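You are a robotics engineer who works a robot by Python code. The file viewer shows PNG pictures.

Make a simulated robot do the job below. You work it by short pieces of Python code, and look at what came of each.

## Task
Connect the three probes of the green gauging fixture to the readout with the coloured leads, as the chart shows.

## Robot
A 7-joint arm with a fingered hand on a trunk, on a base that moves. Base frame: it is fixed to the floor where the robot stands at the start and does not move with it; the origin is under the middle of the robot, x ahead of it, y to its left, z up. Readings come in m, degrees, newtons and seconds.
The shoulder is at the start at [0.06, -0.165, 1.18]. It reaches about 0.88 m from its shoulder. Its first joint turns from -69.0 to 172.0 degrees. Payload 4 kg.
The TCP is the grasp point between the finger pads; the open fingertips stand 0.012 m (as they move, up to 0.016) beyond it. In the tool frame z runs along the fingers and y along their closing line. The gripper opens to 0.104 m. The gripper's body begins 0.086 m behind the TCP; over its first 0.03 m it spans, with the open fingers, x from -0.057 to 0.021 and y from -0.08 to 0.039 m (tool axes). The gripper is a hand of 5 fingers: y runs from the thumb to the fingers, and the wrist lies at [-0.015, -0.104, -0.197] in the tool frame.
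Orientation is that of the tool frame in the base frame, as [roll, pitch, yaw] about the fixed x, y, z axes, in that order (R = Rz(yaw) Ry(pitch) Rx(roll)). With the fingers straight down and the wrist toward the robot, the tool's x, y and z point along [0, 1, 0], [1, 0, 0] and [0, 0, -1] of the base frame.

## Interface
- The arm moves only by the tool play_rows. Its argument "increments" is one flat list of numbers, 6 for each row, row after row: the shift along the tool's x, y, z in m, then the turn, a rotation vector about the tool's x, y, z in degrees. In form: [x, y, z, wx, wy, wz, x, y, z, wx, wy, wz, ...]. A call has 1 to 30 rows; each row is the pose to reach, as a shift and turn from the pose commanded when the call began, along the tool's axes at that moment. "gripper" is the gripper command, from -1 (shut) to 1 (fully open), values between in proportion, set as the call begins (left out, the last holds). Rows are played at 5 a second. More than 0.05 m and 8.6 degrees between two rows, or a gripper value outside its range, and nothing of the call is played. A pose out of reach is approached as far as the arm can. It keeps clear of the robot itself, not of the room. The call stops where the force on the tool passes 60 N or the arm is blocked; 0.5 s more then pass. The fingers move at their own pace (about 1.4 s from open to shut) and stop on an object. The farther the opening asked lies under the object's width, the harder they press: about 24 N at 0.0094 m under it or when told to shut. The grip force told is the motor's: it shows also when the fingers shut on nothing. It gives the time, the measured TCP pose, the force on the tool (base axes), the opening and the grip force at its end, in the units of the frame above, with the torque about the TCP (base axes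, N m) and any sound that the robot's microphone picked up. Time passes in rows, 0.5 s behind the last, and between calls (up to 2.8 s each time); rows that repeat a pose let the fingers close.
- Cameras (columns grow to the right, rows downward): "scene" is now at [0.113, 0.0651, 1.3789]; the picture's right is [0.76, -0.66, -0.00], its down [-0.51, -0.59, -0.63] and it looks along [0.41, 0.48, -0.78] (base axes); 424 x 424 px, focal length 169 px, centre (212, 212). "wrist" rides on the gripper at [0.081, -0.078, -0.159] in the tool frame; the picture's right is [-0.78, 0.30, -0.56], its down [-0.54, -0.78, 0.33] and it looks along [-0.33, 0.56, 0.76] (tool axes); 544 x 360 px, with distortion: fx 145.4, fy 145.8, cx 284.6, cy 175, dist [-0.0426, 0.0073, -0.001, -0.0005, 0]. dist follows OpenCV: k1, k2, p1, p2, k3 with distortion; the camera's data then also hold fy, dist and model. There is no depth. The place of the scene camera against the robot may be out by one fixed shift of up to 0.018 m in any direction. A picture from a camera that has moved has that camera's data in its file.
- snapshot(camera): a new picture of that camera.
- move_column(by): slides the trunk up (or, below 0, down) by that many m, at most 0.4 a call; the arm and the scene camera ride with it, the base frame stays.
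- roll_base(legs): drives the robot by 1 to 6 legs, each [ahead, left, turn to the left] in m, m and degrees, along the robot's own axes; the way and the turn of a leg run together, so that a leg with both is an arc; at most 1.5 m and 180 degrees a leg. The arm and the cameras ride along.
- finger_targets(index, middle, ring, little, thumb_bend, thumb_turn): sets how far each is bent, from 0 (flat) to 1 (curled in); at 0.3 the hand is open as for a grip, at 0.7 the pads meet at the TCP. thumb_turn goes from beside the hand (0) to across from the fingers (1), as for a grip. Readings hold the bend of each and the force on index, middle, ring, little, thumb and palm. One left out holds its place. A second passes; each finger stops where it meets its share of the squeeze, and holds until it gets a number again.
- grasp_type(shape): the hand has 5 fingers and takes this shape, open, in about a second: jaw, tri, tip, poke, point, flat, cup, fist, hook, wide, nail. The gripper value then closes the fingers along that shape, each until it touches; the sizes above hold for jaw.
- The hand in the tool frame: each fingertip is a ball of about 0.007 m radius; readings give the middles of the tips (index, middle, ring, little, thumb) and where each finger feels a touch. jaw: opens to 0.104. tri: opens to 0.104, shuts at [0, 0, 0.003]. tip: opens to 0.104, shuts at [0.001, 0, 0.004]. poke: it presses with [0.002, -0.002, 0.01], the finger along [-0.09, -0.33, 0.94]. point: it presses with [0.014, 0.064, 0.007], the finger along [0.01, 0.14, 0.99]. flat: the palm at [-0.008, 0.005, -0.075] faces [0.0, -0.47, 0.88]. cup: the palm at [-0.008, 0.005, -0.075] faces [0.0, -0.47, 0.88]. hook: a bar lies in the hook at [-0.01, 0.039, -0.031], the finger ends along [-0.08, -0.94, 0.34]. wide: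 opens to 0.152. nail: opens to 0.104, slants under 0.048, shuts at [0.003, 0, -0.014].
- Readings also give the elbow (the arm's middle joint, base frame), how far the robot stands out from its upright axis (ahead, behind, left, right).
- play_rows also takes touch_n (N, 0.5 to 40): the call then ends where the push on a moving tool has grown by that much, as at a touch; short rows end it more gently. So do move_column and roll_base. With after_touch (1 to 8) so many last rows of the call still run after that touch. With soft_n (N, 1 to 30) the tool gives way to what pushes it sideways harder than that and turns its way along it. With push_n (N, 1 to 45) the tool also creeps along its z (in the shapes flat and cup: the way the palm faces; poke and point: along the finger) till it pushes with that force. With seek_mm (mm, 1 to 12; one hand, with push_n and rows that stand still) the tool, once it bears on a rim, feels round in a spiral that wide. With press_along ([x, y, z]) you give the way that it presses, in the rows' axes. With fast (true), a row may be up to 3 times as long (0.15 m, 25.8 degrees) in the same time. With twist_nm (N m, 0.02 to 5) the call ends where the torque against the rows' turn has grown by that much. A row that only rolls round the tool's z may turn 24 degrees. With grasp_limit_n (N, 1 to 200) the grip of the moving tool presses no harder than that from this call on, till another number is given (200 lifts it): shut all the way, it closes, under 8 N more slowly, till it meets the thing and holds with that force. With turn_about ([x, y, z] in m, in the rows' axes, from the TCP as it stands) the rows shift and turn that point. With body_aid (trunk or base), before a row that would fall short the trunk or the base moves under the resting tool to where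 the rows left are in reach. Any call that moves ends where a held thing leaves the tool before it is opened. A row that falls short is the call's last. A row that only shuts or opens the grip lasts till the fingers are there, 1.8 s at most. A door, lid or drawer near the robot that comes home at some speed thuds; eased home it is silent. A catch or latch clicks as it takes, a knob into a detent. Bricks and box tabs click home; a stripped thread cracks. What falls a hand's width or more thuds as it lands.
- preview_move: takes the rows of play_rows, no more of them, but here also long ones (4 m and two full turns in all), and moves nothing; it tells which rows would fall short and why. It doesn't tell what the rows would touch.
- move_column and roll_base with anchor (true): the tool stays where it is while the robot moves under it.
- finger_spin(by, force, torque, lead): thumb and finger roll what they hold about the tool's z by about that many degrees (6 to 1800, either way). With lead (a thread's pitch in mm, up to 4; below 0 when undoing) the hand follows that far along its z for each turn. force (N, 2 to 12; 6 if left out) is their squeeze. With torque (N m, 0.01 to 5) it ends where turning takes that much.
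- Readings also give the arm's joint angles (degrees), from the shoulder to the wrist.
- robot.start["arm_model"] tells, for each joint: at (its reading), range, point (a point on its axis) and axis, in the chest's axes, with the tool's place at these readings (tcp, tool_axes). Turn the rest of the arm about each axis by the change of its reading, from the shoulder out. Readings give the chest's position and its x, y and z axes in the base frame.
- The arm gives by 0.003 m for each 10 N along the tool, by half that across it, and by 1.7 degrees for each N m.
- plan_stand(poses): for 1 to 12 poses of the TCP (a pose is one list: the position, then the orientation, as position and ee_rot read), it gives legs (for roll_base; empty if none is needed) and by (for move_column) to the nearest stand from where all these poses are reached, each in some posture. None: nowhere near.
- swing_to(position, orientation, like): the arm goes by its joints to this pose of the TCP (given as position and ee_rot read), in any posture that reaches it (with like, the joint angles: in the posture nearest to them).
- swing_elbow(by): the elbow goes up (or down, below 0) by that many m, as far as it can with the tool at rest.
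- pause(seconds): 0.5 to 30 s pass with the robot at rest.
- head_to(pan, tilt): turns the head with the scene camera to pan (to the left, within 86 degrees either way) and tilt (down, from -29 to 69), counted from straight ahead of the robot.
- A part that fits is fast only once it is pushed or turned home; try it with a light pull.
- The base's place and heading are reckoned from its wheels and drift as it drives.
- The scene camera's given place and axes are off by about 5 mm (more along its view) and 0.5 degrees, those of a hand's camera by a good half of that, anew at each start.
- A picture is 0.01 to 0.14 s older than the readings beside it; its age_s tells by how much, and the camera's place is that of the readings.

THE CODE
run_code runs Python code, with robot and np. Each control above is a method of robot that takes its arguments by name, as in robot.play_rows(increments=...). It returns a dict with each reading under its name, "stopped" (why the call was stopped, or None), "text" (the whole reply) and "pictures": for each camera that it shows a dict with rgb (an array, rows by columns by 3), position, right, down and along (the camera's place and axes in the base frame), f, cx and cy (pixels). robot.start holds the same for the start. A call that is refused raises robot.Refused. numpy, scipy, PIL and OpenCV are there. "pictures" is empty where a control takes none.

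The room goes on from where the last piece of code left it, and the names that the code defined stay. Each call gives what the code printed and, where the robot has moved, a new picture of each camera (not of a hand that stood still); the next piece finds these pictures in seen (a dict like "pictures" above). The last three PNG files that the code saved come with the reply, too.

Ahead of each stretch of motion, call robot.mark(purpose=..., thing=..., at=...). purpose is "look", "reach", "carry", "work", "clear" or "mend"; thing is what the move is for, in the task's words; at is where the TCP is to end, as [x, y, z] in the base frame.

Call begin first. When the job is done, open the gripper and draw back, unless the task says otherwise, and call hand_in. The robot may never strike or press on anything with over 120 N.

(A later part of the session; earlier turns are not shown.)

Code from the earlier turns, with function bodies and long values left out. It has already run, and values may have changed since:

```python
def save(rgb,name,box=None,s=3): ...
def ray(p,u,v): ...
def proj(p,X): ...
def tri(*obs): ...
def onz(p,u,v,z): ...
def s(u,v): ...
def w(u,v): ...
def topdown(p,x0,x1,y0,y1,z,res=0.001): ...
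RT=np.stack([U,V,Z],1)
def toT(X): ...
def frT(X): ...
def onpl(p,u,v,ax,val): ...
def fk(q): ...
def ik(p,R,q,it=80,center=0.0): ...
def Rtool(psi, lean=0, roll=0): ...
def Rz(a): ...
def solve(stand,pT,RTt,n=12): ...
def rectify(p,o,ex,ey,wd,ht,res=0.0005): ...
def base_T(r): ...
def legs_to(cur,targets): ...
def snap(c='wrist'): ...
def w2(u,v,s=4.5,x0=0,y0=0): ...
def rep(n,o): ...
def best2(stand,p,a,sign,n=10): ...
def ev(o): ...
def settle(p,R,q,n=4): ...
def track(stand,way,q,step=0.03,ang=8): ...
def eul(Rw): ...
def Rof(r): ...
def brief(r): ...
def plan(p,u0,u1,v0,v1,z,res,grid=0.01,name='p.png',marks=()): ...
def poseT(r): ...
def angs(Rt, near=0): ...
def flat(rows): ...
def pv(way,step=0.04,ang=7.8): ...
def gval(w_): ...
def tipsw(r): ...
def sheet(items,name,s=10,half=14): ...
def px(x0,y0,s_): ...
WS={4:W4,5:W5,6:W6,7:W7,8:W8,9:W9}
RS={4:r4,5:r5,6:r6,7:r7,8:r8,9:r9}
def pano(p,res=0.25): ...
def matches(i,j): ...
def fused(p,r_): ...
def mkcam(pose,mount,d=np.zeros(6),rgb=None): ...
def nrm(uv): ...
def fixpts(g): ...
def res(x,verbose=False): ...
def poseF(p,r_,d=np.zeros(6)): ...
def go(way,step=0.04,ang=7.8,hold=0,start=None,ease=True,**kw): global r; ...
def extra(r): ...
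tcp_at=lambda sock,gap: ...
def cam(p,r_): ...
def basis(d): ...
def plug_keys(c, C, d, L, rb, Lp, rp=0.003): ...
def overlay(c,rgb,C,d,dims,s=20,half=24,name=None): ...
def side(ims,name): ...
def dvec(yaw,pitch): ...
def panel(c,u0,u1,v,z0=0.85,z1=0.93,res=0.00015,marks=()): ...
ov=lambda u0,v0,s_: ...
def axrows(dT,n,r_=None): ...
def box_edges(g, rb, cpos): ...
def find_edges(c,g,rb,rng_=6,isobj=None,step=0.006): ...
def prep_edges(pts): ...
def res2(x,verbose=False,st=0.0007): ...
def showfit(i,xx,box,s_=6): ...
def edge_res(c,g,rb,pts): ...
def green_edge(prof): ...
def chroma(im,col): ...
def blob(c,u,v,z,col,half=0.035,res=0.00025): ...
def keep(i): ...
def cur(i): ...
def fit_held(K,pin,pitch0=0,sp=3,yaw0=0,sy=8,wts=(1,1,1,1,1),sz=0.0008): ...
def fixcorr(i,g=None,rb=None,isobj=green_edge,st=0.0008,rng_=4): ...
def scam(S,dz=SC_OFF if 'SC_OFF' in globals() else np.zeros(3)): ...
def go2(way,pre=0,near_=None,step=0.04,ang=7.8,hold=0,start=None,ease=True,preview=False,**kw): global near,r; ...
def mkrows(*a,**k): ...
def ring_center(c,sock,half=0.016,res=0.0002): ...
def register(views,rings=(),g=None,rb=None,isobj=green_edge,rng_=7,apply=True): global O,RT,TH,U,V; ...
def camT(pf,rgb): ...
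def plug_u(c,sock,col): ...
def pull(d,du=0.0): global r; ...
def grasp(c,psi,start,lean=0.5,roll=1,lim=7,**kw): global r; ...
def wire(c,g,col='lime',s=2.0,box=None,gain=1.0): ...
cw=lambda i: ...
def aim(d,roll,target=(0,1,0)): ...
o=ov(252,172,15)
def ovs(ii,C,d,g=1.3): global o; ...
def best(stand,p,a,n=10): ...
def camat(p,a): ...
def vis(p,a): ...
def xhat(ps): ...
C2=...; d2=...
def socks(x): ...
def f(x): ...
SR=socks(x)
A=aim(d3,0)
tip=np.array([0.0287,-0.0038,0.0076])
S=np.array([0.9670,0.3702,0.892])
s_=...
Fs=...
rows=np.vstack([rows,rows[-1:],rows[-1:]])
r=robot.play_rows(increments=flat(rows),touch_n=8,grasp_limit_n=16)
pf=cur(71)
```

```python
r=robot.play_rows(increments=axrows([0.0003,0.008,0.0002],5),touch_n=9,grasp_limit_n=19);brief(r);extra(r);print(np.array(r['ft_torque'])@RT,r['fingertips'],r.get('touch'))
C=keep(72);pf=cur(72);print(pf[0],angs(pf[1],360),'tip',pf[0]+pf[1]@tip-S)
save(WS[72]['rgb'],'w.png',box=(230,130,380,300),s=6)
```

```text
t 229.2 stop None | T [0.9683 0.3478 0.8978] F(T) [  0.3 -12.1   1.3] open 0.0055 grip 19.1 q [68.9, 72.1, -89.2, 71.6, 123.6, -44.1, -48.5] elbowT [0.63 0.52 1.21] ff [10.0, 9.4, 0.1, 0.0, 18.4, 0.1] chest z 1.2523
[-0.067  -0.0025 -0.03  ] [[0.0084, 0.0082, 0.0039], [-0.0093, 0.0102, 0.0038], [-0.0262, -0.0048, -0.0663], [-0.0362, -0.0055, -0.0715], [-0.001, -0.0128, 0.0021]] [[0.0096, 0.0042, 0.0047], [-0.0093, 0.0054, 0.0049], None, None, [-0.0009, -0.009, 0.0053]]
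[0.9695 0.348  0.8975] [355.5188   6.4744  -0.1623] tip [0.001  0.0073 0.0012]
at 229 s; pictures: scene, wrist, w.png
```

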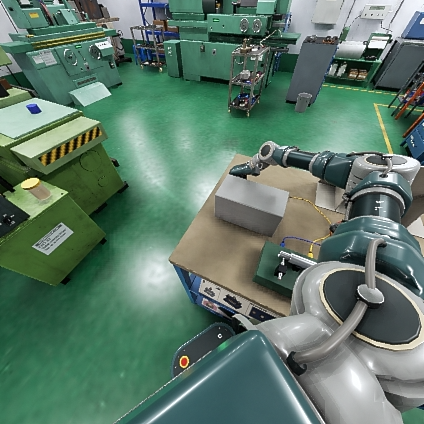

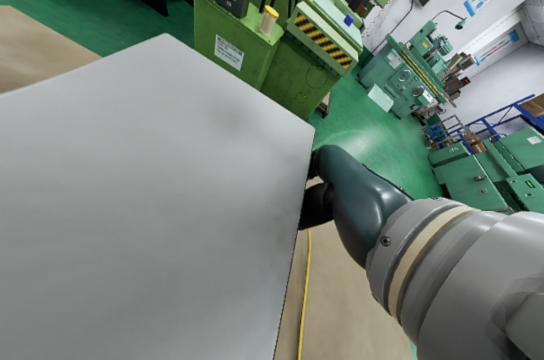

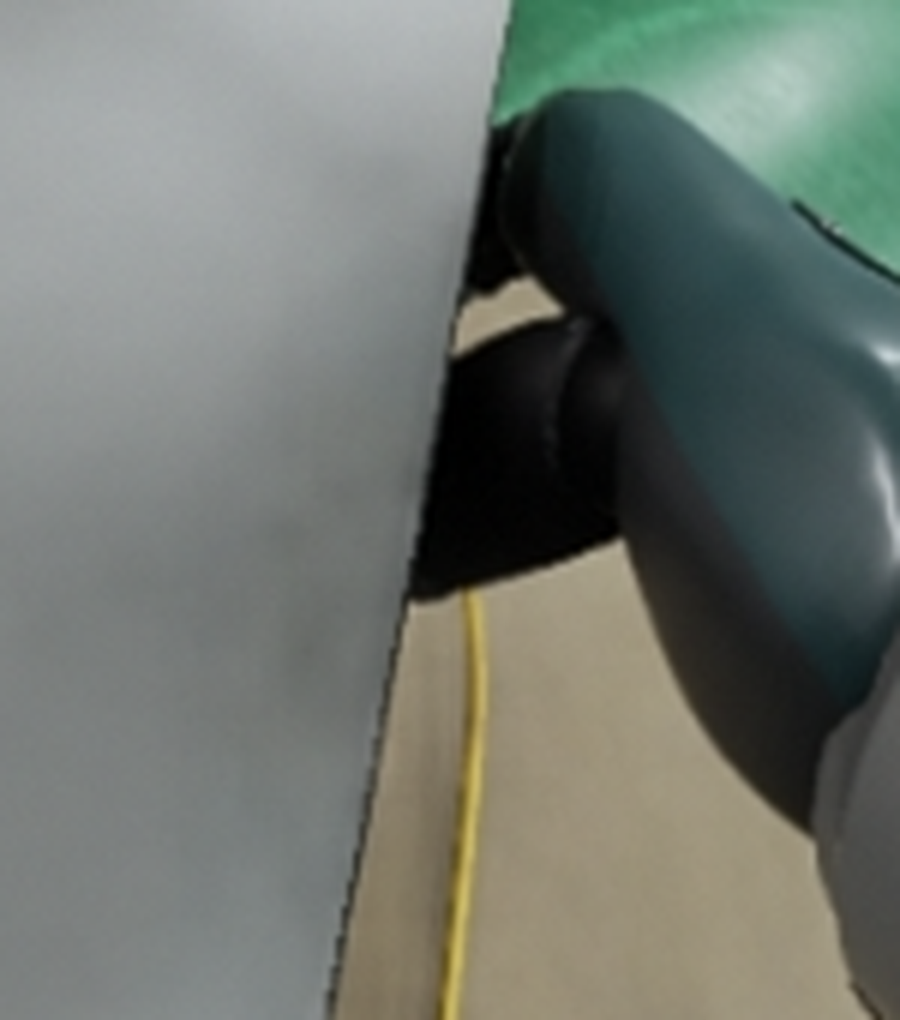

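```python
r=robot.play_rows(increments=axrows([0.0003,0.007,0.0002],5),touch_n=11,grasp_limit_n=22);brief(r);extra(r);print(np.array(r['ft_torque'])@RT,r['fingertips'],r.get('touch'))
C=keep(73);pf=cur(73);print(pf[0],angs(pf[1],360),'tip',pf[0]+pf[1]@tip-S)
save(WS[73]['rgb'],'w.png',box=(230,130,380,300),s=6)
```

```text
t 230.7 stop None | T [0.9696 0.3538 0.8989] F(T) [  0.5 -16.    3.1] open 0.0054 grip 22.0 q [69.0, 73.0, -89.4, 74.0, 122.2, -43.0, -46.7] elbowT [0.63 0.52 1.21] ff [11.0, 10.0, 0.1, 0.0, 20.9, 0.1] chest z 1.2524
  >> heard: snap
[-0.0852  0.0057 -0.05  ] [[0.008, 0.0077, 0.0042], [-0.0086, 0.0094, 0.0028], [-0.0262, -0.0048, -0.0663], [-0.0362, -0.0055, -0.0715], [-0.0034, -0.0128, 0.0034]] [[0.0083, 0.0045, 0.0046], [-0.0101, 0.0062, 0.004], None, None, [-0.004, -0.0083, 0.0042]]
[0.9691 0.3546 0.899 ] [355.4052   6.2071  -0.1045] tip [0.0007 0.0139 0.0026]
at 231 s; pictures: scene, wrist, w.png
```

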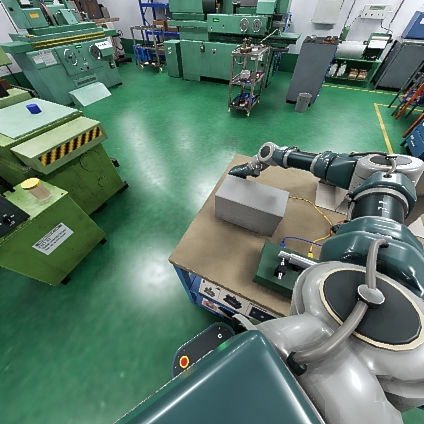

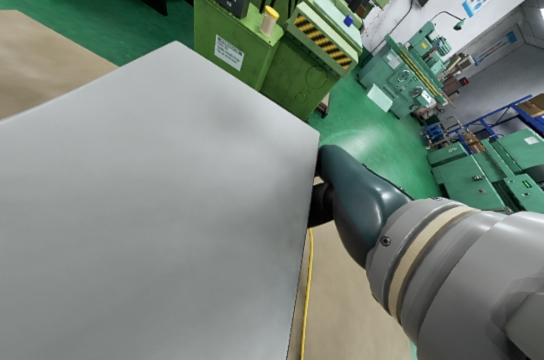

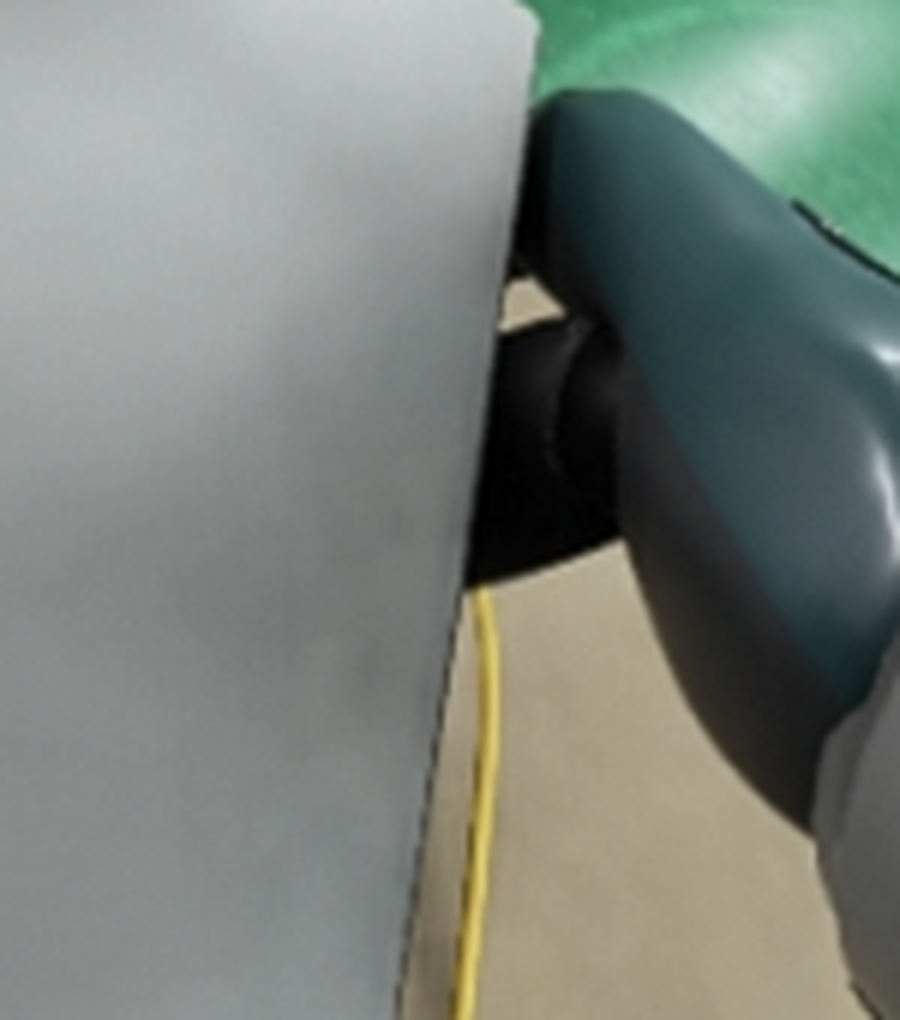

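```python
def pull(d,du=0.0,dz=0.0):
    global r
    rows=np.array(axrows([du,-d,dz],4)).reshape(-1,6);rows=np.vstack([rows,rows[-1:],rows[-1:]])
    r=robot.play_rows(increments=flat(rows),grasp_limit_n=13);brief(r);extra(r);print(np.array(r['mean force'])@RT,r['fingertips'],r.get('touch'))
pull(0.016,0,0.0008)
C=keep(74);pf=cur(74);print(pf[0],angs(pf[1],360),'tip',pf[0]+pf[1]@tip-S)
```

```text
t 231.9 stop None | T [0.9697 0.3488 0.8977] F(T) [-4.2  5.8  3.5] open 0.0068 grip 13.3 q [68.3, 70.7, -88.4, 69.1, 124.6, -46.0, -49.9] elbowT [0.64 0.52 1.2 ] ff [6.0, 5.0, 0.0, 0.0, 14.4, 0.0] chest z 1.2529
  >> mean force: [-6.27, 3.65, 3.18]
[-4.2032  5.9134  3.18  ] [[0.0085, 0.0077, 0.0041], [-0.0086, 0.0094, 0.0028], [-0.0262, -0.0048, -0.0663], [-0.0362, -0.0055, -0.0715], [-0.0005, -0.0147, 0.0031]] [[0.0085, 0.0028, 0.005], [-0.0087, 0.0052, 0.0036], None, None, [0.0005, -0.0098, 0.0052]]
[0.9704 0.3496 0.8977] [356.1585   7.2452   0.2553] tip [0.0016 0.0091 0.0018]
at 232 s; pictures: scene, wrist
```

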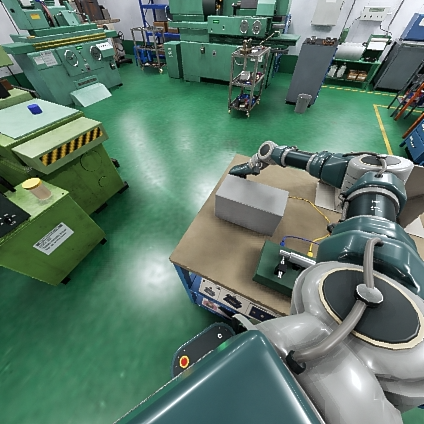

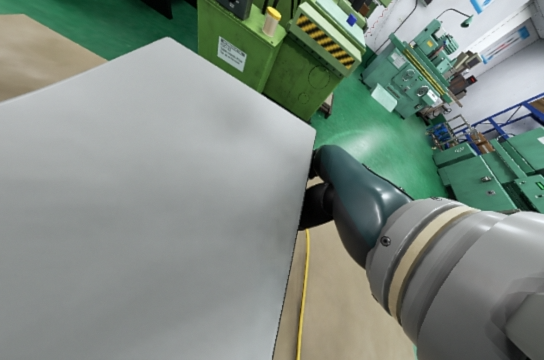

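```python
u,v=pf[0][:2]
way=[((u-0.001,v-0.008,0.911),(356,8,0)),((u-0.01,v-0.05,0.94),(356,8,0)),((0.92,0.275,0.945),(354,8,0))]
robot.mark(purpose='clear',thing='yellow plug in readout socket D',at=frT(way[-1][0]).tolist())
go2(way,pre=2,near_=356,step=0.02,start=pf,gripper=gval(0.031))
C=keep(75);save(WS[75]['rgb'],'w.png',s=2.5)
panel(C,0.75,1.02,0.3702,0.85,0.995,res=0.0002,marks=SR).save('a.png')
sc=snap('scene');plan(sc,0.0,1.07,0.0,0.75,0.855,0.0008,grid=0.1,name='p.png')
```

```text
t 236.2 stop None | T [0.9178 0.2717 0.9449] F(T) [-0.1  0.3  0.4] open 0.0317 grip 0.1 q [70.1, 69.7, -81.7, 50.9, 128.0, -61.2, -59.5] elbowT [0.64 0.51 1.21] ff [0.0, 0.0, 0.1, 0.0, 0.0, 0.1] chest z 1.2519
  rows 9 ang [354.1   7.9  -0.2] err mm [-2.2 -3.3 -0.1]
at 236 s; pictures: scene, wrist, w.png, a.png, p.png
```

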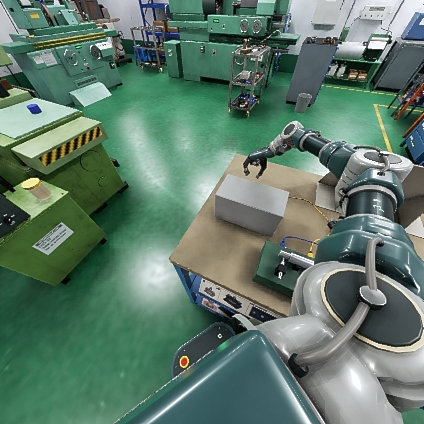

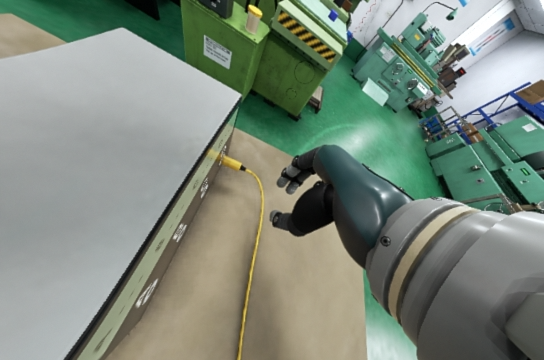

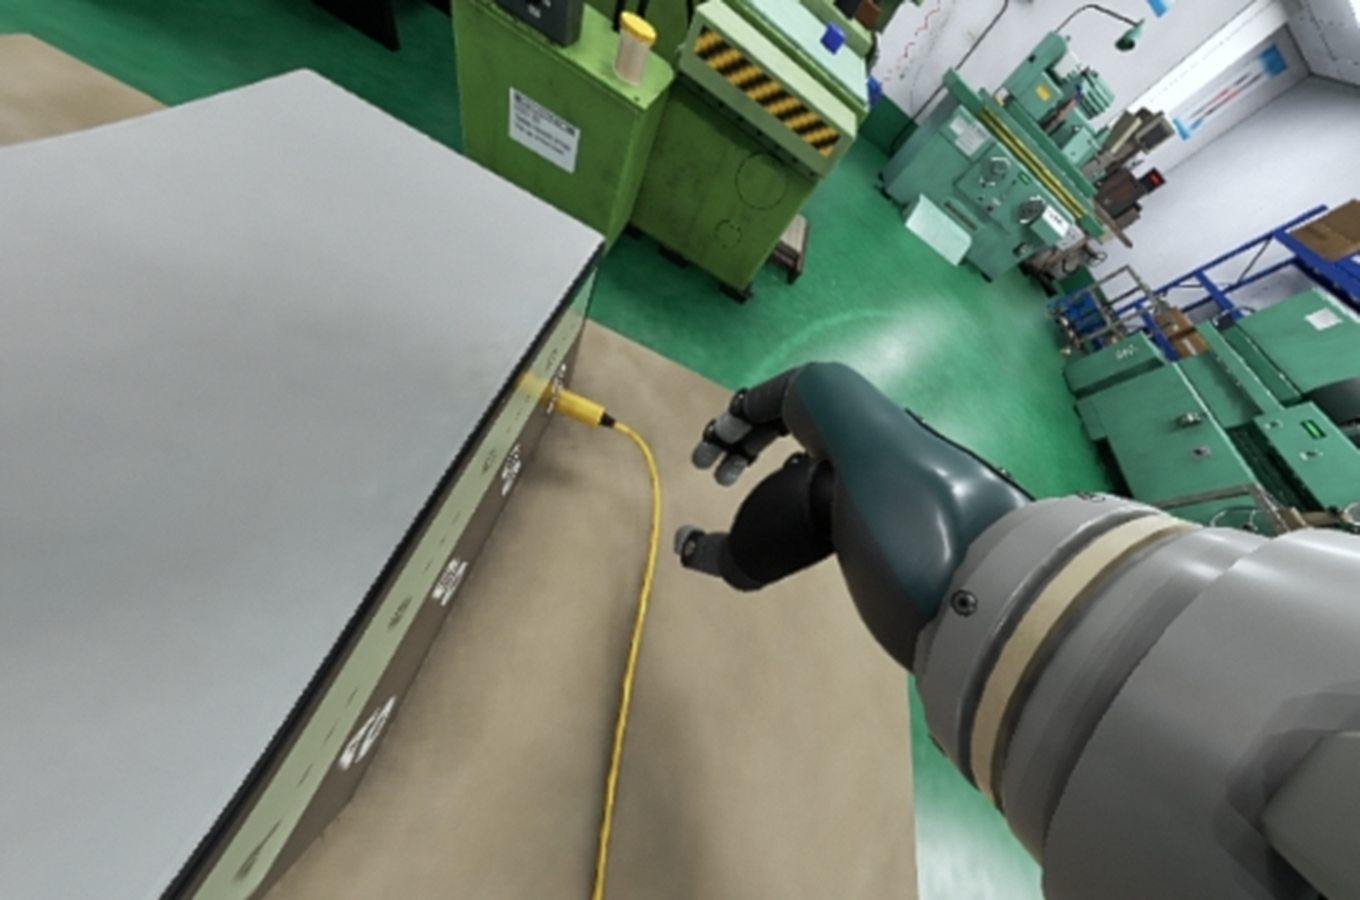

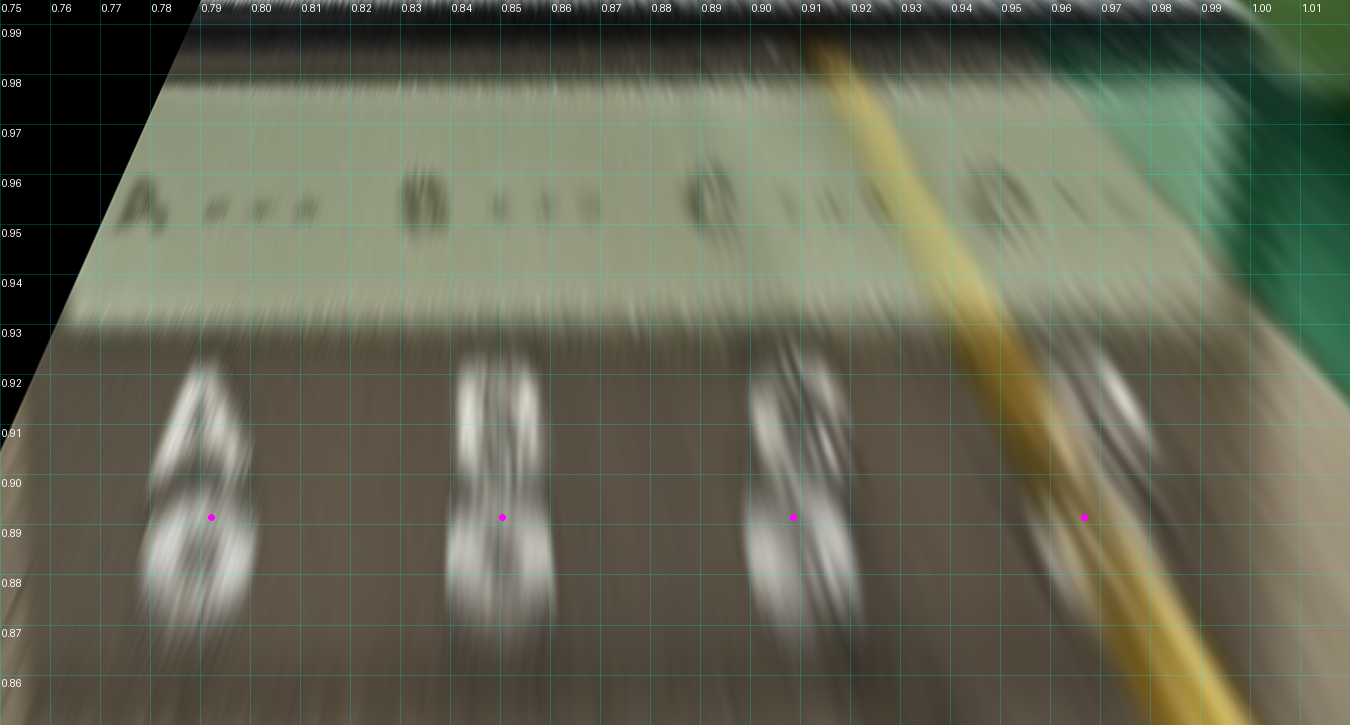

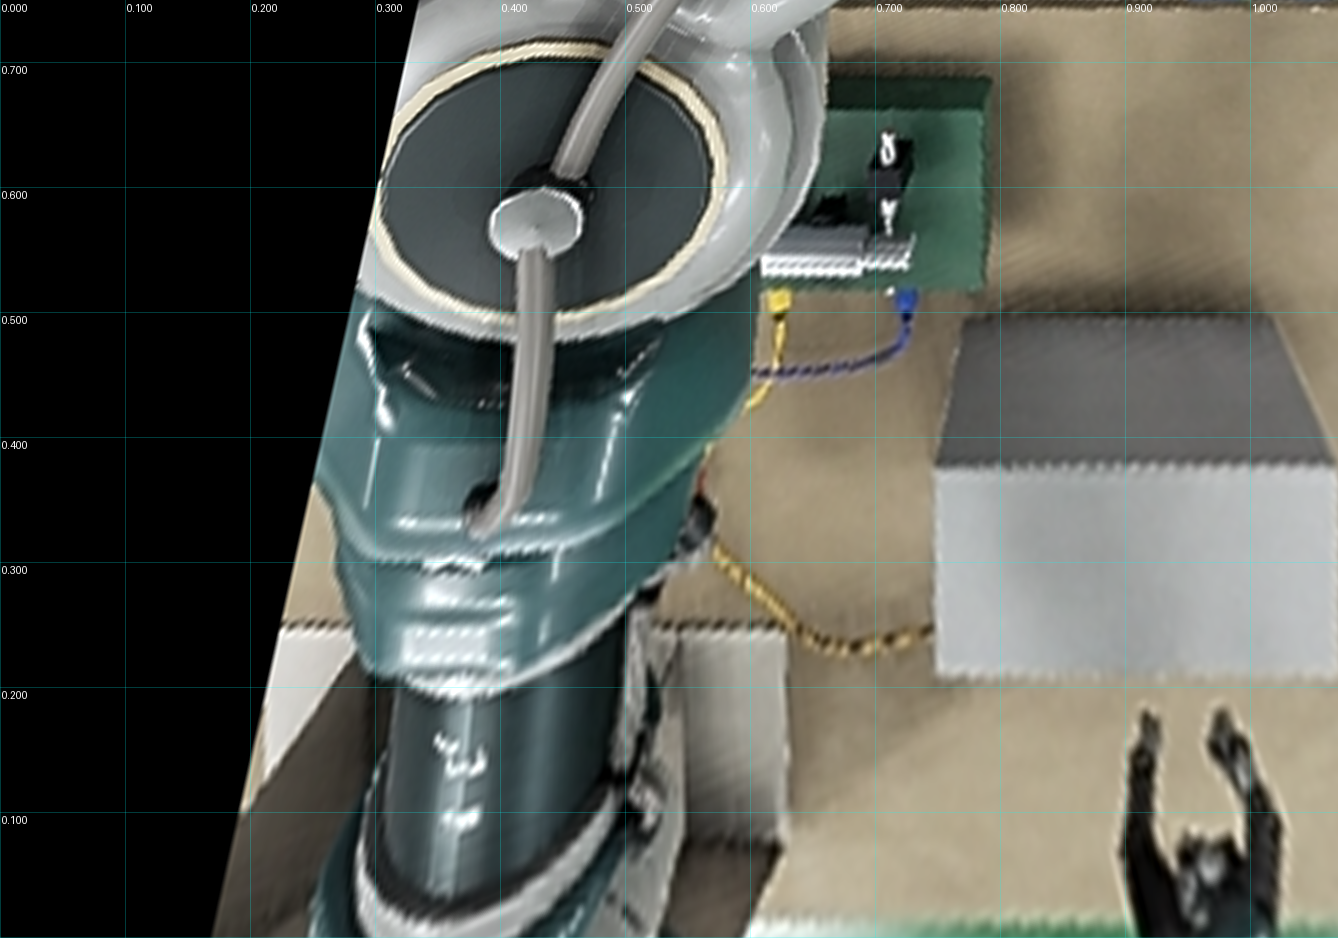

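```python
save(WS[75]['rgb'],'w.png',box=(195,130,275,190),s=14)
for su,h in((0.15,-35),(0.22,-35),(0.3,-35),(0.37,-35)):
    for z in(1.25,):
        print(su,h,z,best((su,1.012,h,z),(0.105,0.467,0.862),(445,7,1),10),'|',best((su,1.012,h,z),(0.105,0.467,0.862),(435,7,1),6))
print('B2',best((0.77,1.014,-35,1.25),(0.40,0.42,0.862),(224,7,1),10),best((0.70,1.014,-35,1.25),(0.40,0.42,0.862),(224,7,1),10))
for su in(0.62,0.7): print('C,A',su,best((su,1.014,-35,1.25),(0.91,0.275,0.896),(358,7,-8),6),best((su,1.014,-35,1.25),(0.792,0.29,0.896),(358,7,0),6))
```

```text
0.15 -35 1.25 (np.float64(28.0), [35.0, 86.0, -65.0, 83.0, 116.0, -87.0, -130.0], [-0.07, 0.55, 1.22]) | (np.float64(30.0), [-0.0, 86.0, -29.0, 82.0, 119.0, -85.0, -123.0], [-0.08, 0.56, 1.22])
0.22 -35 1.25 (np.float64(32.0), [14.0, 94.0, -55.0, 83.0, 122.0, -81.0, -140.0], [-0.01, 0.56, 1.26]) | (np.float64(35.0), [42.0, 94.0, -83.0, 81.0, 126.0, -80.0, -135.0], [-0.02, 0.57, 1.26])
0.3 -35 1.25 (np.float64(22.0), [51.0, 99.0, -97.0, 79.0, 122.0, -82.0, -150.0], [0.04, 0.58, 1.27]) | (np.float64(9.0), [-48.0, 64.0, 39.0, 77.0, 94.0, -106.0, -136.0], [-0.0, 0.64, 1.15])
0.37 -35 1.25 None | (np.float64(15.0), [58.0, 102.0, -109.0, 70.0, 130.0, -82.0, -157.0], [0.09, 0.6, 1.27])
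B2 (np.float64(35.0), [-31.0, 112.0, -79.0, 96.0, -30.0, -26.0, -124.0], [0.59, 0.55, 1.34]) (np.float64(39.0), [32.0, 16.0, 105.0, 105.0, -20.0, -75.0, -16.0], [0.72, 0.66, 0.98])
C,A 0.62 None (np.float64(43.0), [52.0, 61.0, -53.0, 45.0, 112.0, -66.0, -63.0], [0.53, 0.53, 1.15])
C,A 0.7 (np.float64(26.0), [52.0, 33.0, 37.0, 32.0, 34.0, -89.0, -78.0], [0.73, 0.56, 1.09]) (np.float64(45.0), [35.0, 68.0, -34.0, 50.0, 111.0, -70.0, -67.0], [0.55, 0.54, 1.15])
at 236 s; pictures: w.png
```

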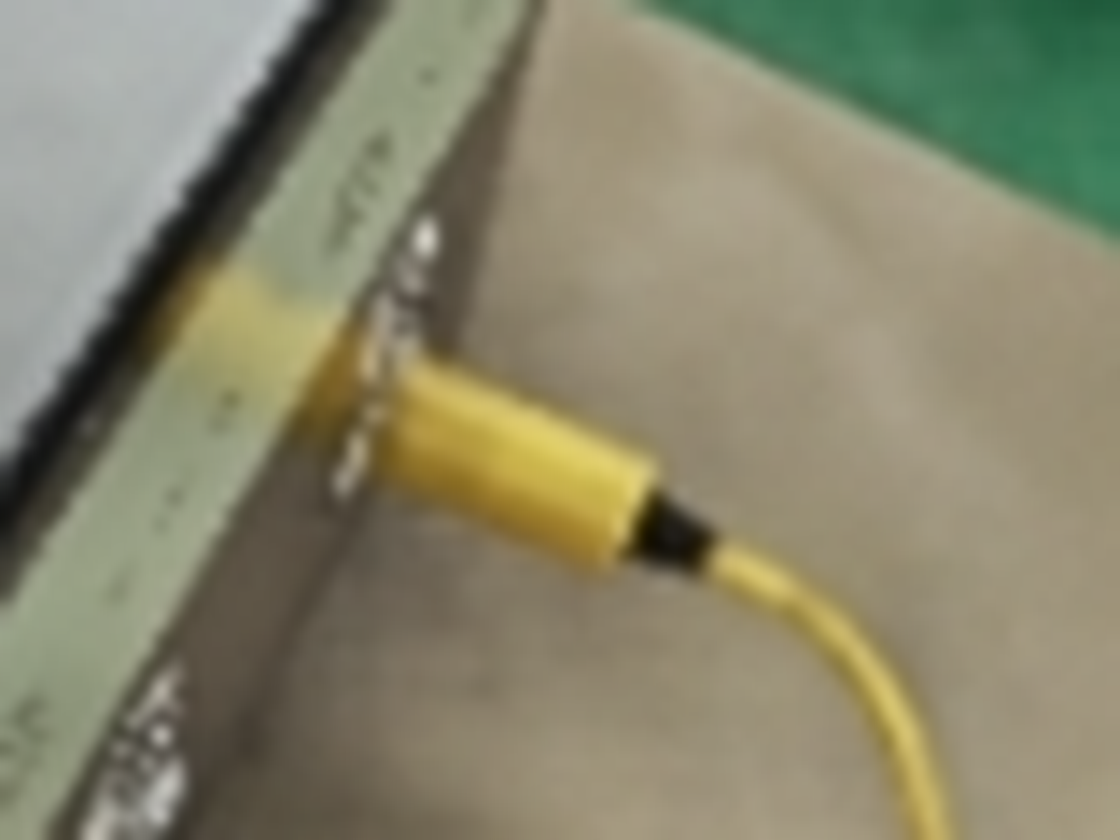

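```python
way=[((0.795,0.308,0.955),(352,3,0)),((0.705,0.365,0.96),(362,3,0)),((0.615,0.46,0.96),(430,6,0))]
Y=go2(way,near_=354,step=0.04,start=cur(75),preview=True)
```

```text
16 every row is in reach
fingertips at the last pose, as now bent (base frame): [[0.9, 0.708, 0.957], [0.917, 0.709, 0.955], [0.941, 0.682, 1.013], [0.953, 0.681, 1.018], [0.912, 0.663, 0.957]]
at 236 s; pictures: scene, wrist
```

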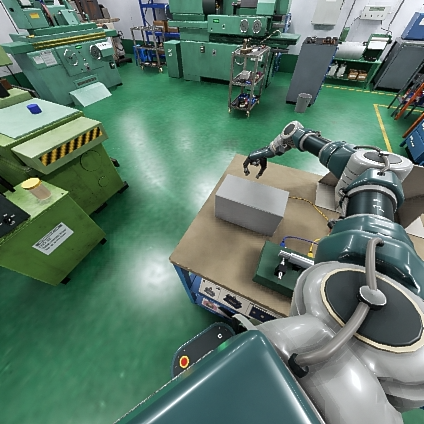

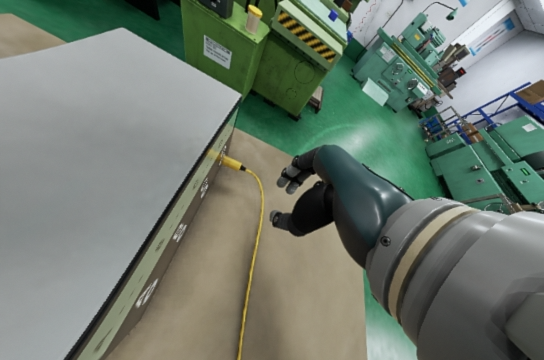

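```python
way=[((0.78,0.303,0.975),(352,3,0)),((0.688,0.345,0.98),(360,3,0)),((0.648,0.41,0.97),(390,4,0)),((0.615,0.46,0.955),(430,6,0))]
robot.mark(purpose='reach',thing='red lead free plug',at=frT((0.115,0.46,0.89)).tolist())
go2(way,near_=354,step=0.04,start=cur(75))
C=keep(76)
if r['stopped'] is None:
    b=np.array(base_T(r));r=robot.roll_base(legs=legs_to(b,[(0.275,1.013,-35)]));brief(r);extra(r);print(base_T(r))
    C=keep(77);save(WS[77]['rgb'],'w.png',s=2)
    plan(C,0.03,0.33,0.33,0.6,0.8587,0.0003,name='a.png',marks=toT(tipsw(r)))
sc=snap('scene');S77=sc;plan(sc,0.0,1.07,0.0,0.75,0.855,0.0008,grid=0.1,name='p.png')
```

```text
t 240.6 stop None | T [0.6173 0.4607 0.9551] F(T) [ 0.5 -0.1 -0.5] open 0.0317 grip 0.2 q [67.3, 106.2, -92.5, 86.8, 123.9, -93.1, -129.0] elbowT [0.47 0.61 1.28] ff [0.0, 0.1, 0.1, 0.0, 0.1, 0.0] chest z 1.2525
  rows 17 ang [429.5   5.7   0.3] err mm [2.3 0.7 0.1]
t 243.7 stop None | T [0.1211 0.4517 0.9553] F(T) [-0.1  0.2  0.4] open 0.0317 grip 0.0 q [67.2, 106.2, -92.4, 86.9, 123.9, -93.2, -128.8] elbowT [-0.03  0.6   1.28] ff [0.0, 0.0, 0.0, 0.1, 0.0, 0.0] chest z 1.2527
(np.float64(0.2632509708936566), np.float64(1.0088651359865006), np.float64(-34.58960759727294))
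at 244 s; pictures: scene, wrist, w.png, a.png, p.png
```

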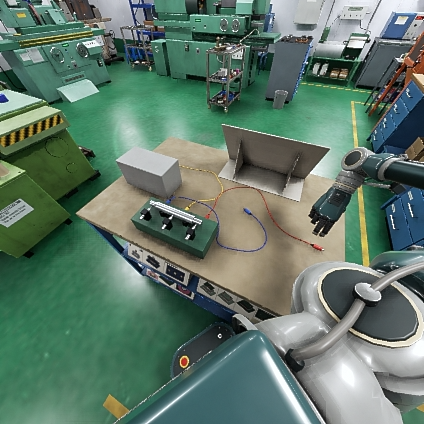

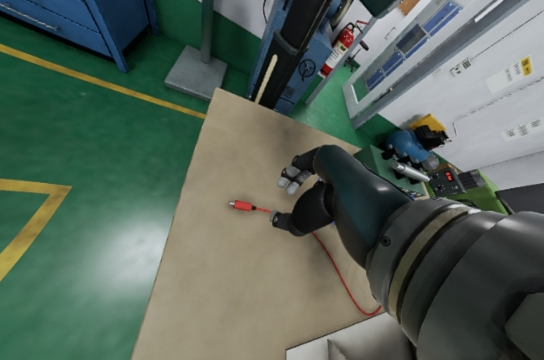

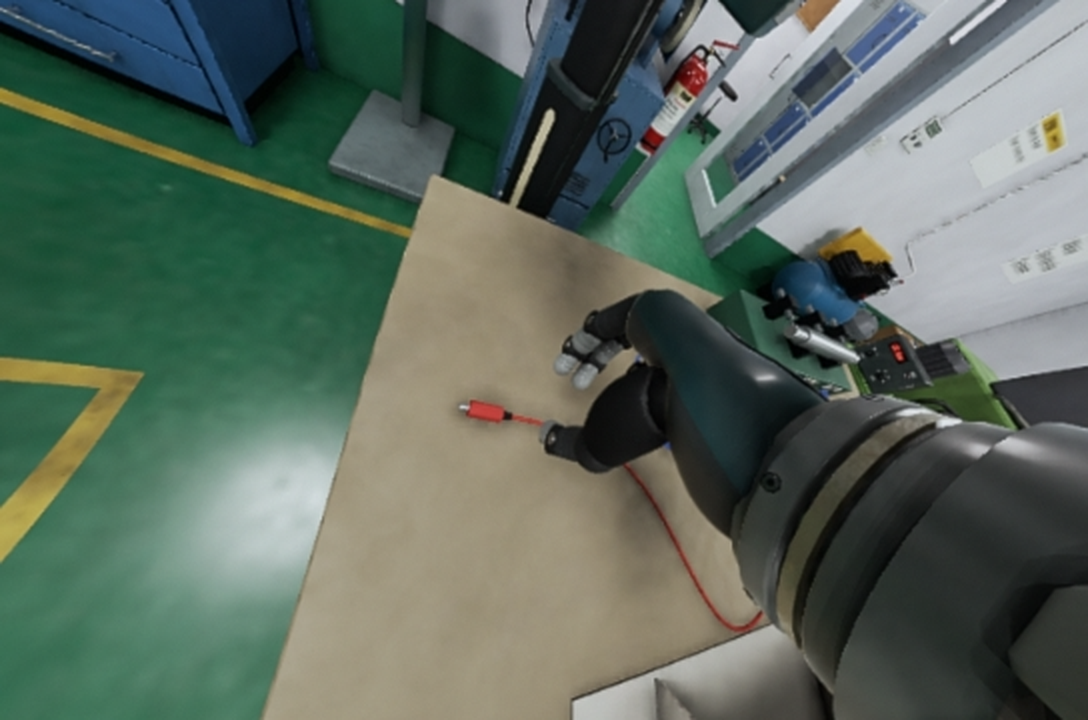

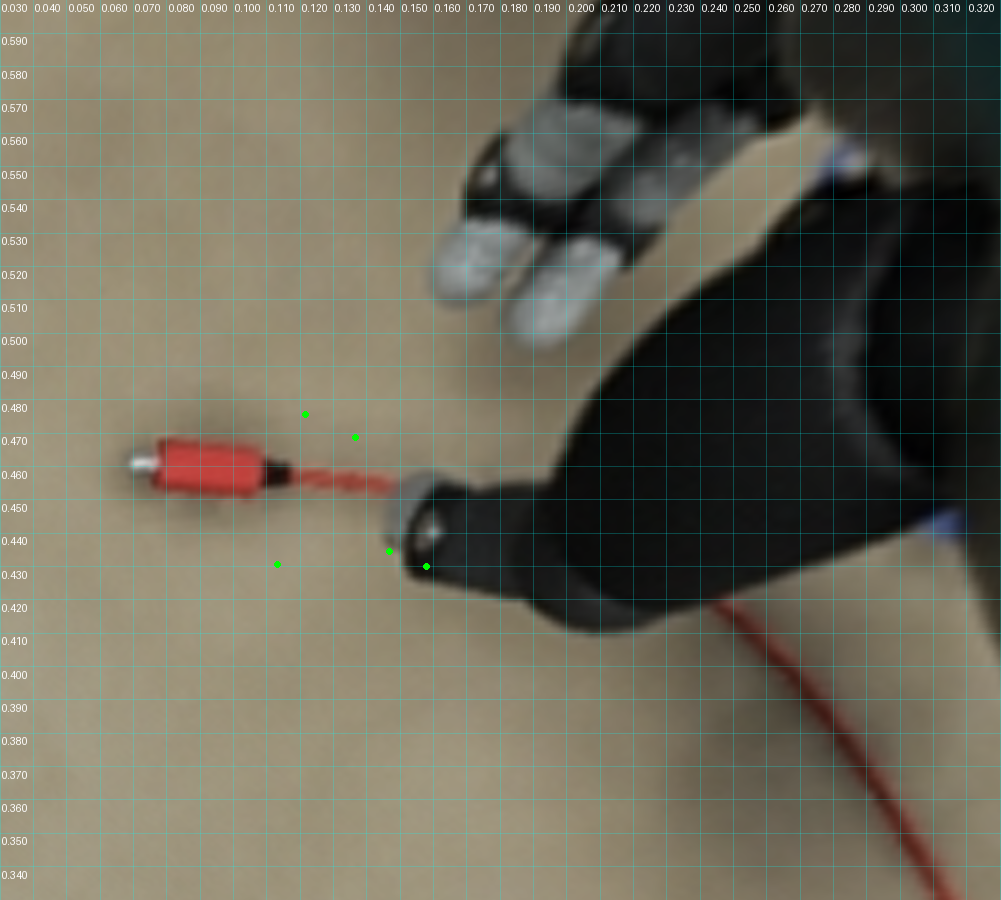

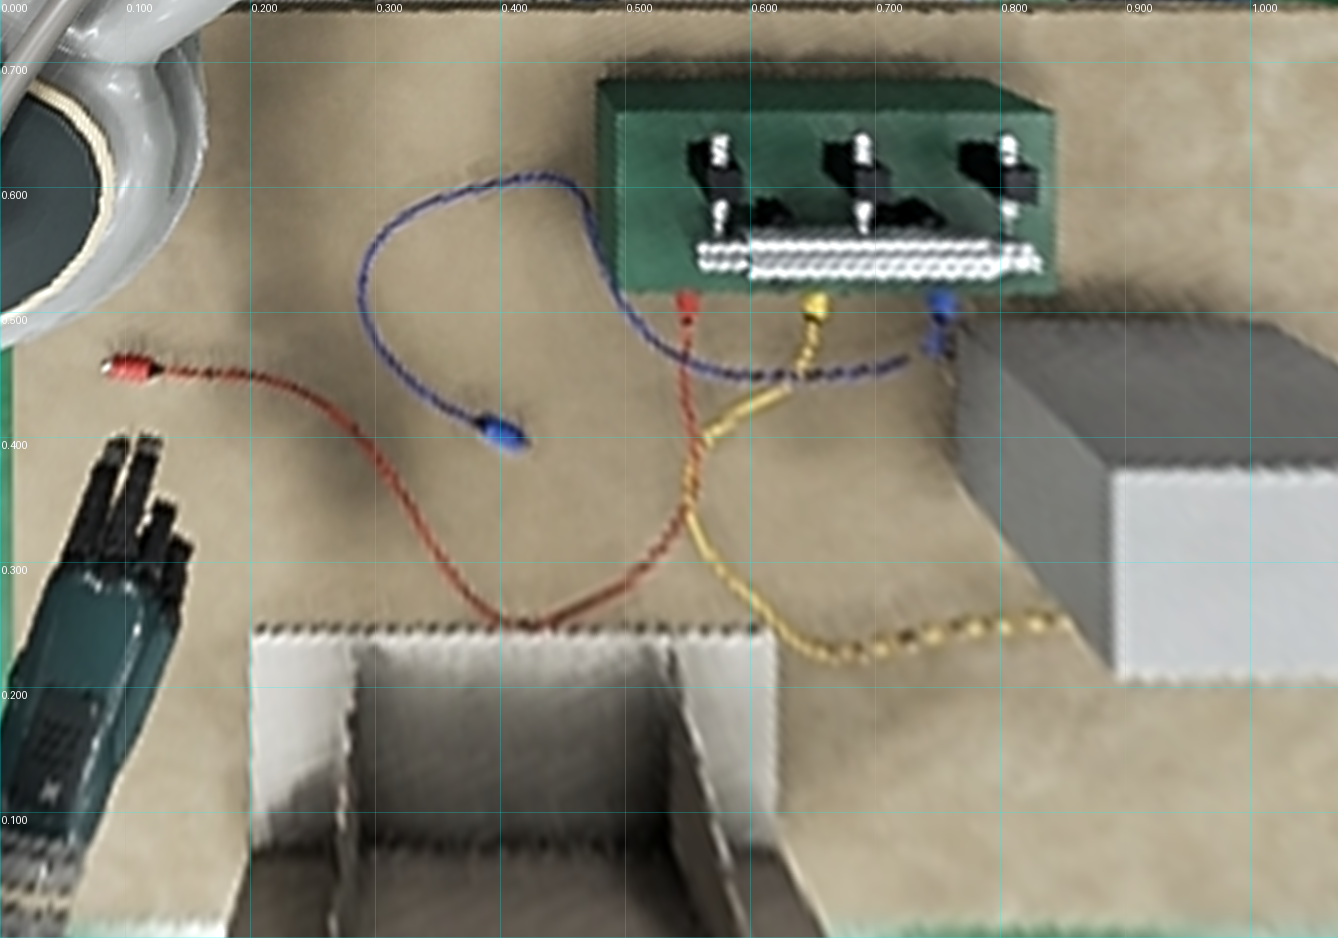

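```python
print(blob(C,0.0925,0.4595,0.8587,'r'))
g=np.array([0.0925,0.4595])-0.0035*xhat(446)
way=[((g[0]+0.004,g[1]-0.001,0.91),(443,7,1)),((g[0],g[1],0.884),(446,7,1))]
Y=go2(way+[((g[0],g[1],0.86),(446,7,1))],near_=430,step=0.02,start=cur(77),preview=True)
```

```text
(array([0.0937, 0.4594]), np.float64(175.3163232454826), array([0.0154, 0.0322]))
7 every row is in reach
fingertips at the last pose, as now bent (base frame): [[0.419, 0.487, 0.856], [0.436, 0.492, 0.854], [0.467, 0.474, 0.913], [0.478, 0.477, 0.917], [0.443, 0.446, 0.857]]
at 244 s; pictures: scene, wrist
```

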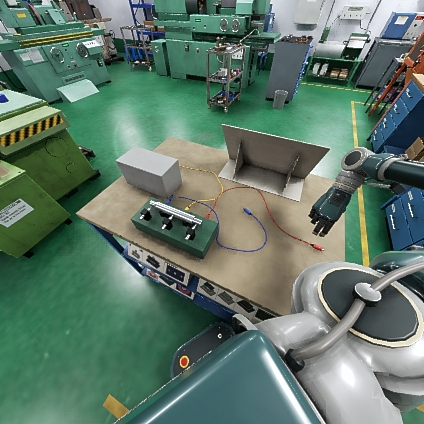

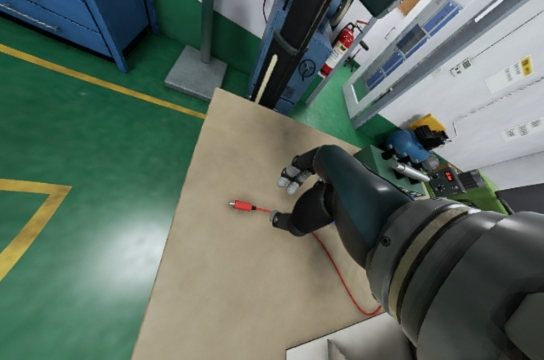

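```python
robot.mark(purpose='reach',thing='red lead free plug',at=frT((g[0],g[1],0.862)).tolist())
go2(way,near_=430,step=0.02,start=cur(77))
C=keep(78);print(cur(78)[0])
plan(C,0.04,0.14,0.41,0.51,0.8587,0.00011,name='p.png',marks=toT(tipsw(r)));print(blob(C,0.0925,0.4595,0.8587,'r'))
```

```text
t 245.7 stop None | T [0.095  0.4589 0.8853] F(T) [-0.5  1.3  0.1] open 0.0317 grip 0.1 q [62.3, 101.2, -100.1, 85.7, 117.4, -85.7, -143.7] elbowT [-0.01  0.58  1.27] ff [0.1, 0.1, 0.0, 0.0, 0.0, 0.0] chest z 1.2521
  rows 5 ang [445.9   6.8   1.3] err mm [-1.  -0.4  1.3]
[0.0962 0.4591 0.8852]
(array([0.0953, 0.4602]), np.float64(175.64423298875397), array([0.0163, 0.033 ]))
at 246 s; pictures: scene, wrist, p.png
```

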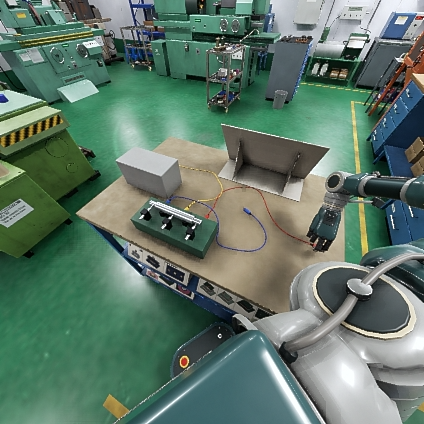

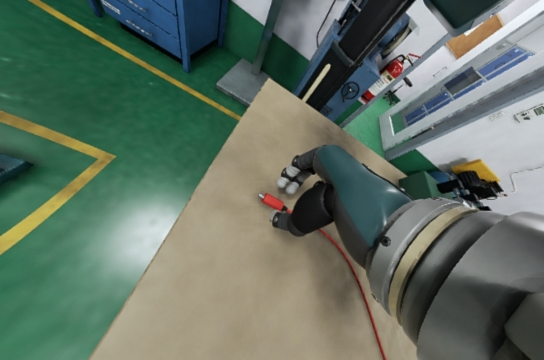

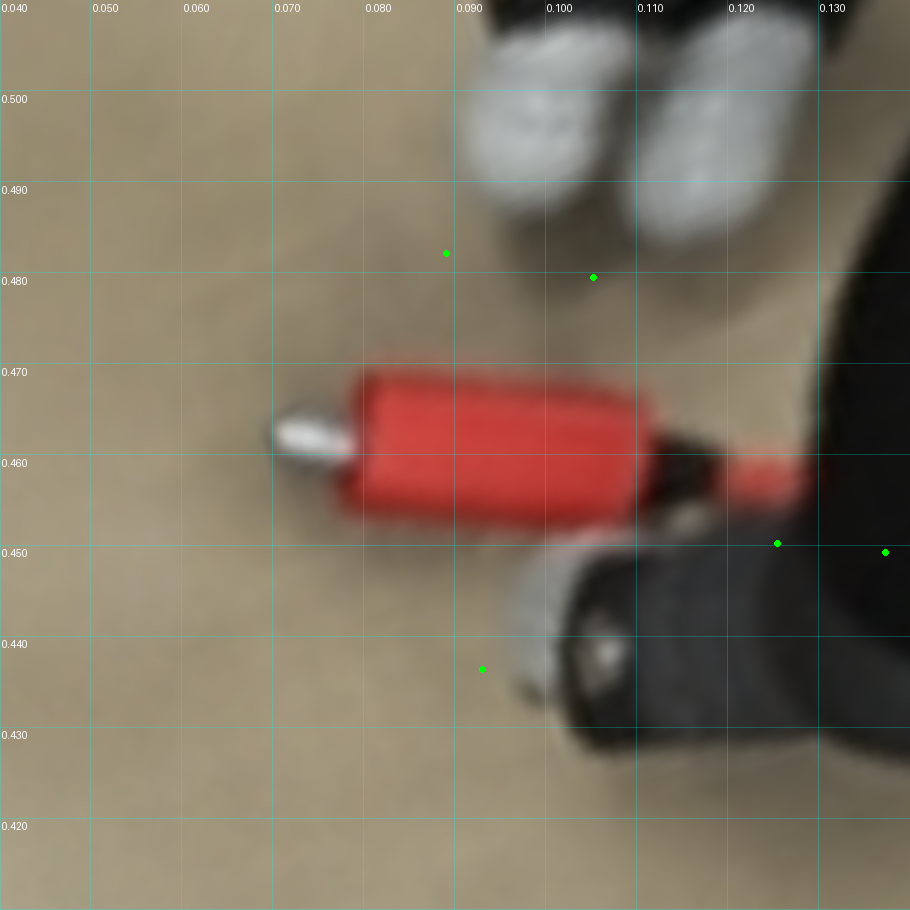

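```python
g=np.array([0.0943,0.4600])-0.0035*xhat(445.7)
grasp(g,445.7,cur(78),lean=7)
C=keep(79);print(cur(79)[0]);ovs((79,),np.array([0.0042,-0.001,0.004]),dvec(0,7),g=1.3)
```

```text
t 247.5 stop stopped in row 6: the force on the tool changed by as much as was asked; the commanded pose now lies on the row's line, as far along as the tool got | T [0.0978 0.4604 0.8636] F(T) [-0.2  0.5 -0.1] open 0.0324 grip 0.2 q [60.9, 98.4, -102.0, 83.4, 118.7, -83.2, -144.9] elbowT [0.   0.57 1.27] ff [0.0, 0.0, 0.1, 0.1, 0.0, 0.0] chest z 1.252
  rows 6 ang [446.    7.    0.7] err mm [0.  0.7 6.6]
  >> stopped in row 6: the force on the tool changed by as much as was asked; the commanded pose now lies on the row's line, as far along as the tool got
None
t 249.6 stop None | T [0.0968 0.4589 0.8632] F(T) [ 0.7 -0.4  2.3] open 0.0086 grip 6.6 q [60.9, 98.3, -102.0, 83.1, 118.8, -83.3, -145.1] elbowT [-0.    0.57  1.27] ff [2.8, 5.3, 0.2, 0.0, 7.1, 0.1] chest z 1.2521
  >> mean force: [0.56, -0.03, 3.45]
[[0.0079, 0.0119, 0.0043], [-0.0088, 0.0113, 0.0045], [-0.0254, -0.0073, -0.0624], [-0.0358, -0.0069, -0.0672], [-0.0004, -0.013, 0.0026]] [[0.0081, 0.0068, 0.006], [-0.0095, 0.0068, 0.0058], None, None, [-0.0003, -0.0075, 0.0053]]
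[0.0981 0.4586 0.8639]
origin 251 173
at 250 s; pictures: scene, wrist, sh.png
```

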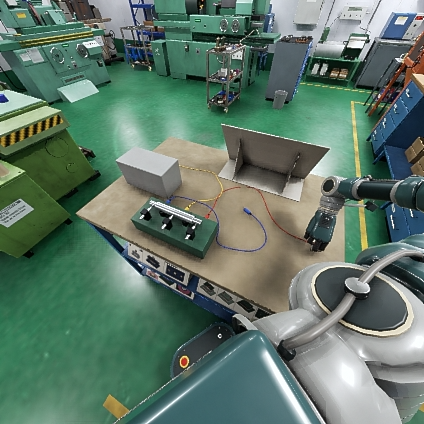

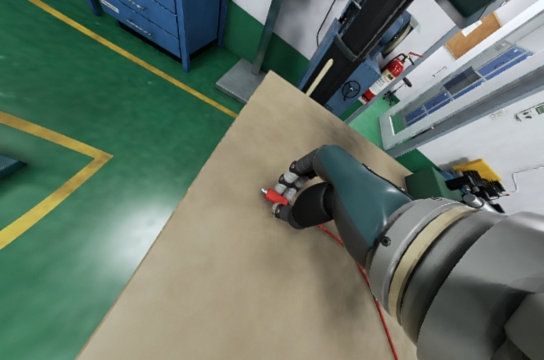

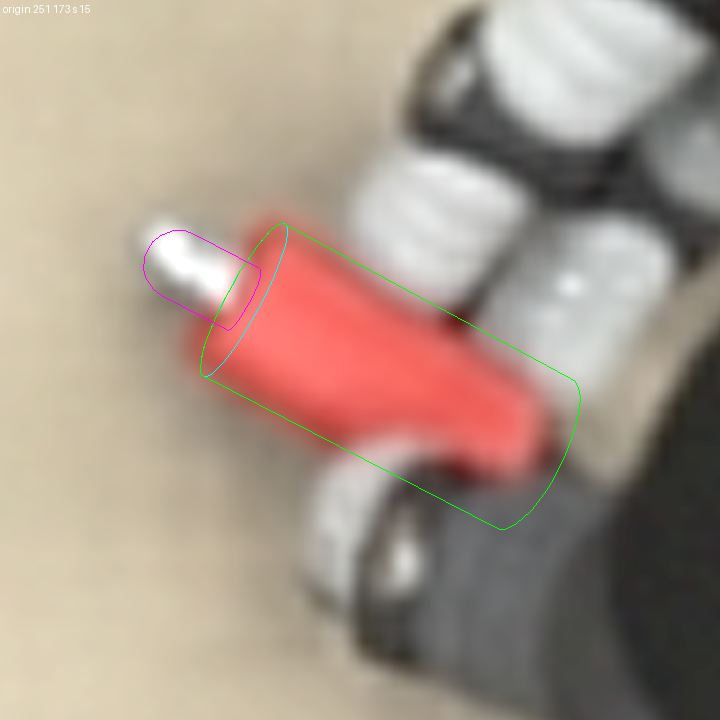

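```python
C2,d2,t2=fit_held([o(138,235),o(270,212),o(182,362),o(552,392),o(470,520)],(0,-0.0007,0.0045),pitch0=7,sp=1,yaw0=2,sy=3,wts=(1,1,1,0.7,0))
ovs((79,),C2,d2,g=1.2);print('lying axis',cur(79)[0]+cur(79)[1]@C2)
p0=cur(79)[0]
way=[((p0[0]+0.002,p0[1],0.885),(444,7,1)),((0.13,0.445,0.935),(415,7,0)),((0.19,0.395,0.955),(362,7,0))]
Y=go2(way,near_=445,step=0.025,start=cur(79),preview=True)
```

```text
C [ 0.0053 -0.0008  0.0053] yaw,pitch [2.3 6.8] sd [1.3 1. ] tip [0.0303 0.0002 0.0082] res [-1.4  0.7  0.   0.5  0.8 -1.7  1.1  0.5  0.  -0.  -0.2  0.2 -0.2  0.1]
origin 250 173
lying axis [0.0922 0.4582 0.8593]
13 every row is in reach
fingertips at the last pose, as now bent (base frame): [[0.554, 0.463, 0.951], [0.561, 0.447, 0.949], [0.555, 0.418, 1.012], [0.56, 0.407, 1.016], [0.535, 0.444, 0.951]]
at 250 s; pictures: scene, wrist, sh.png
```

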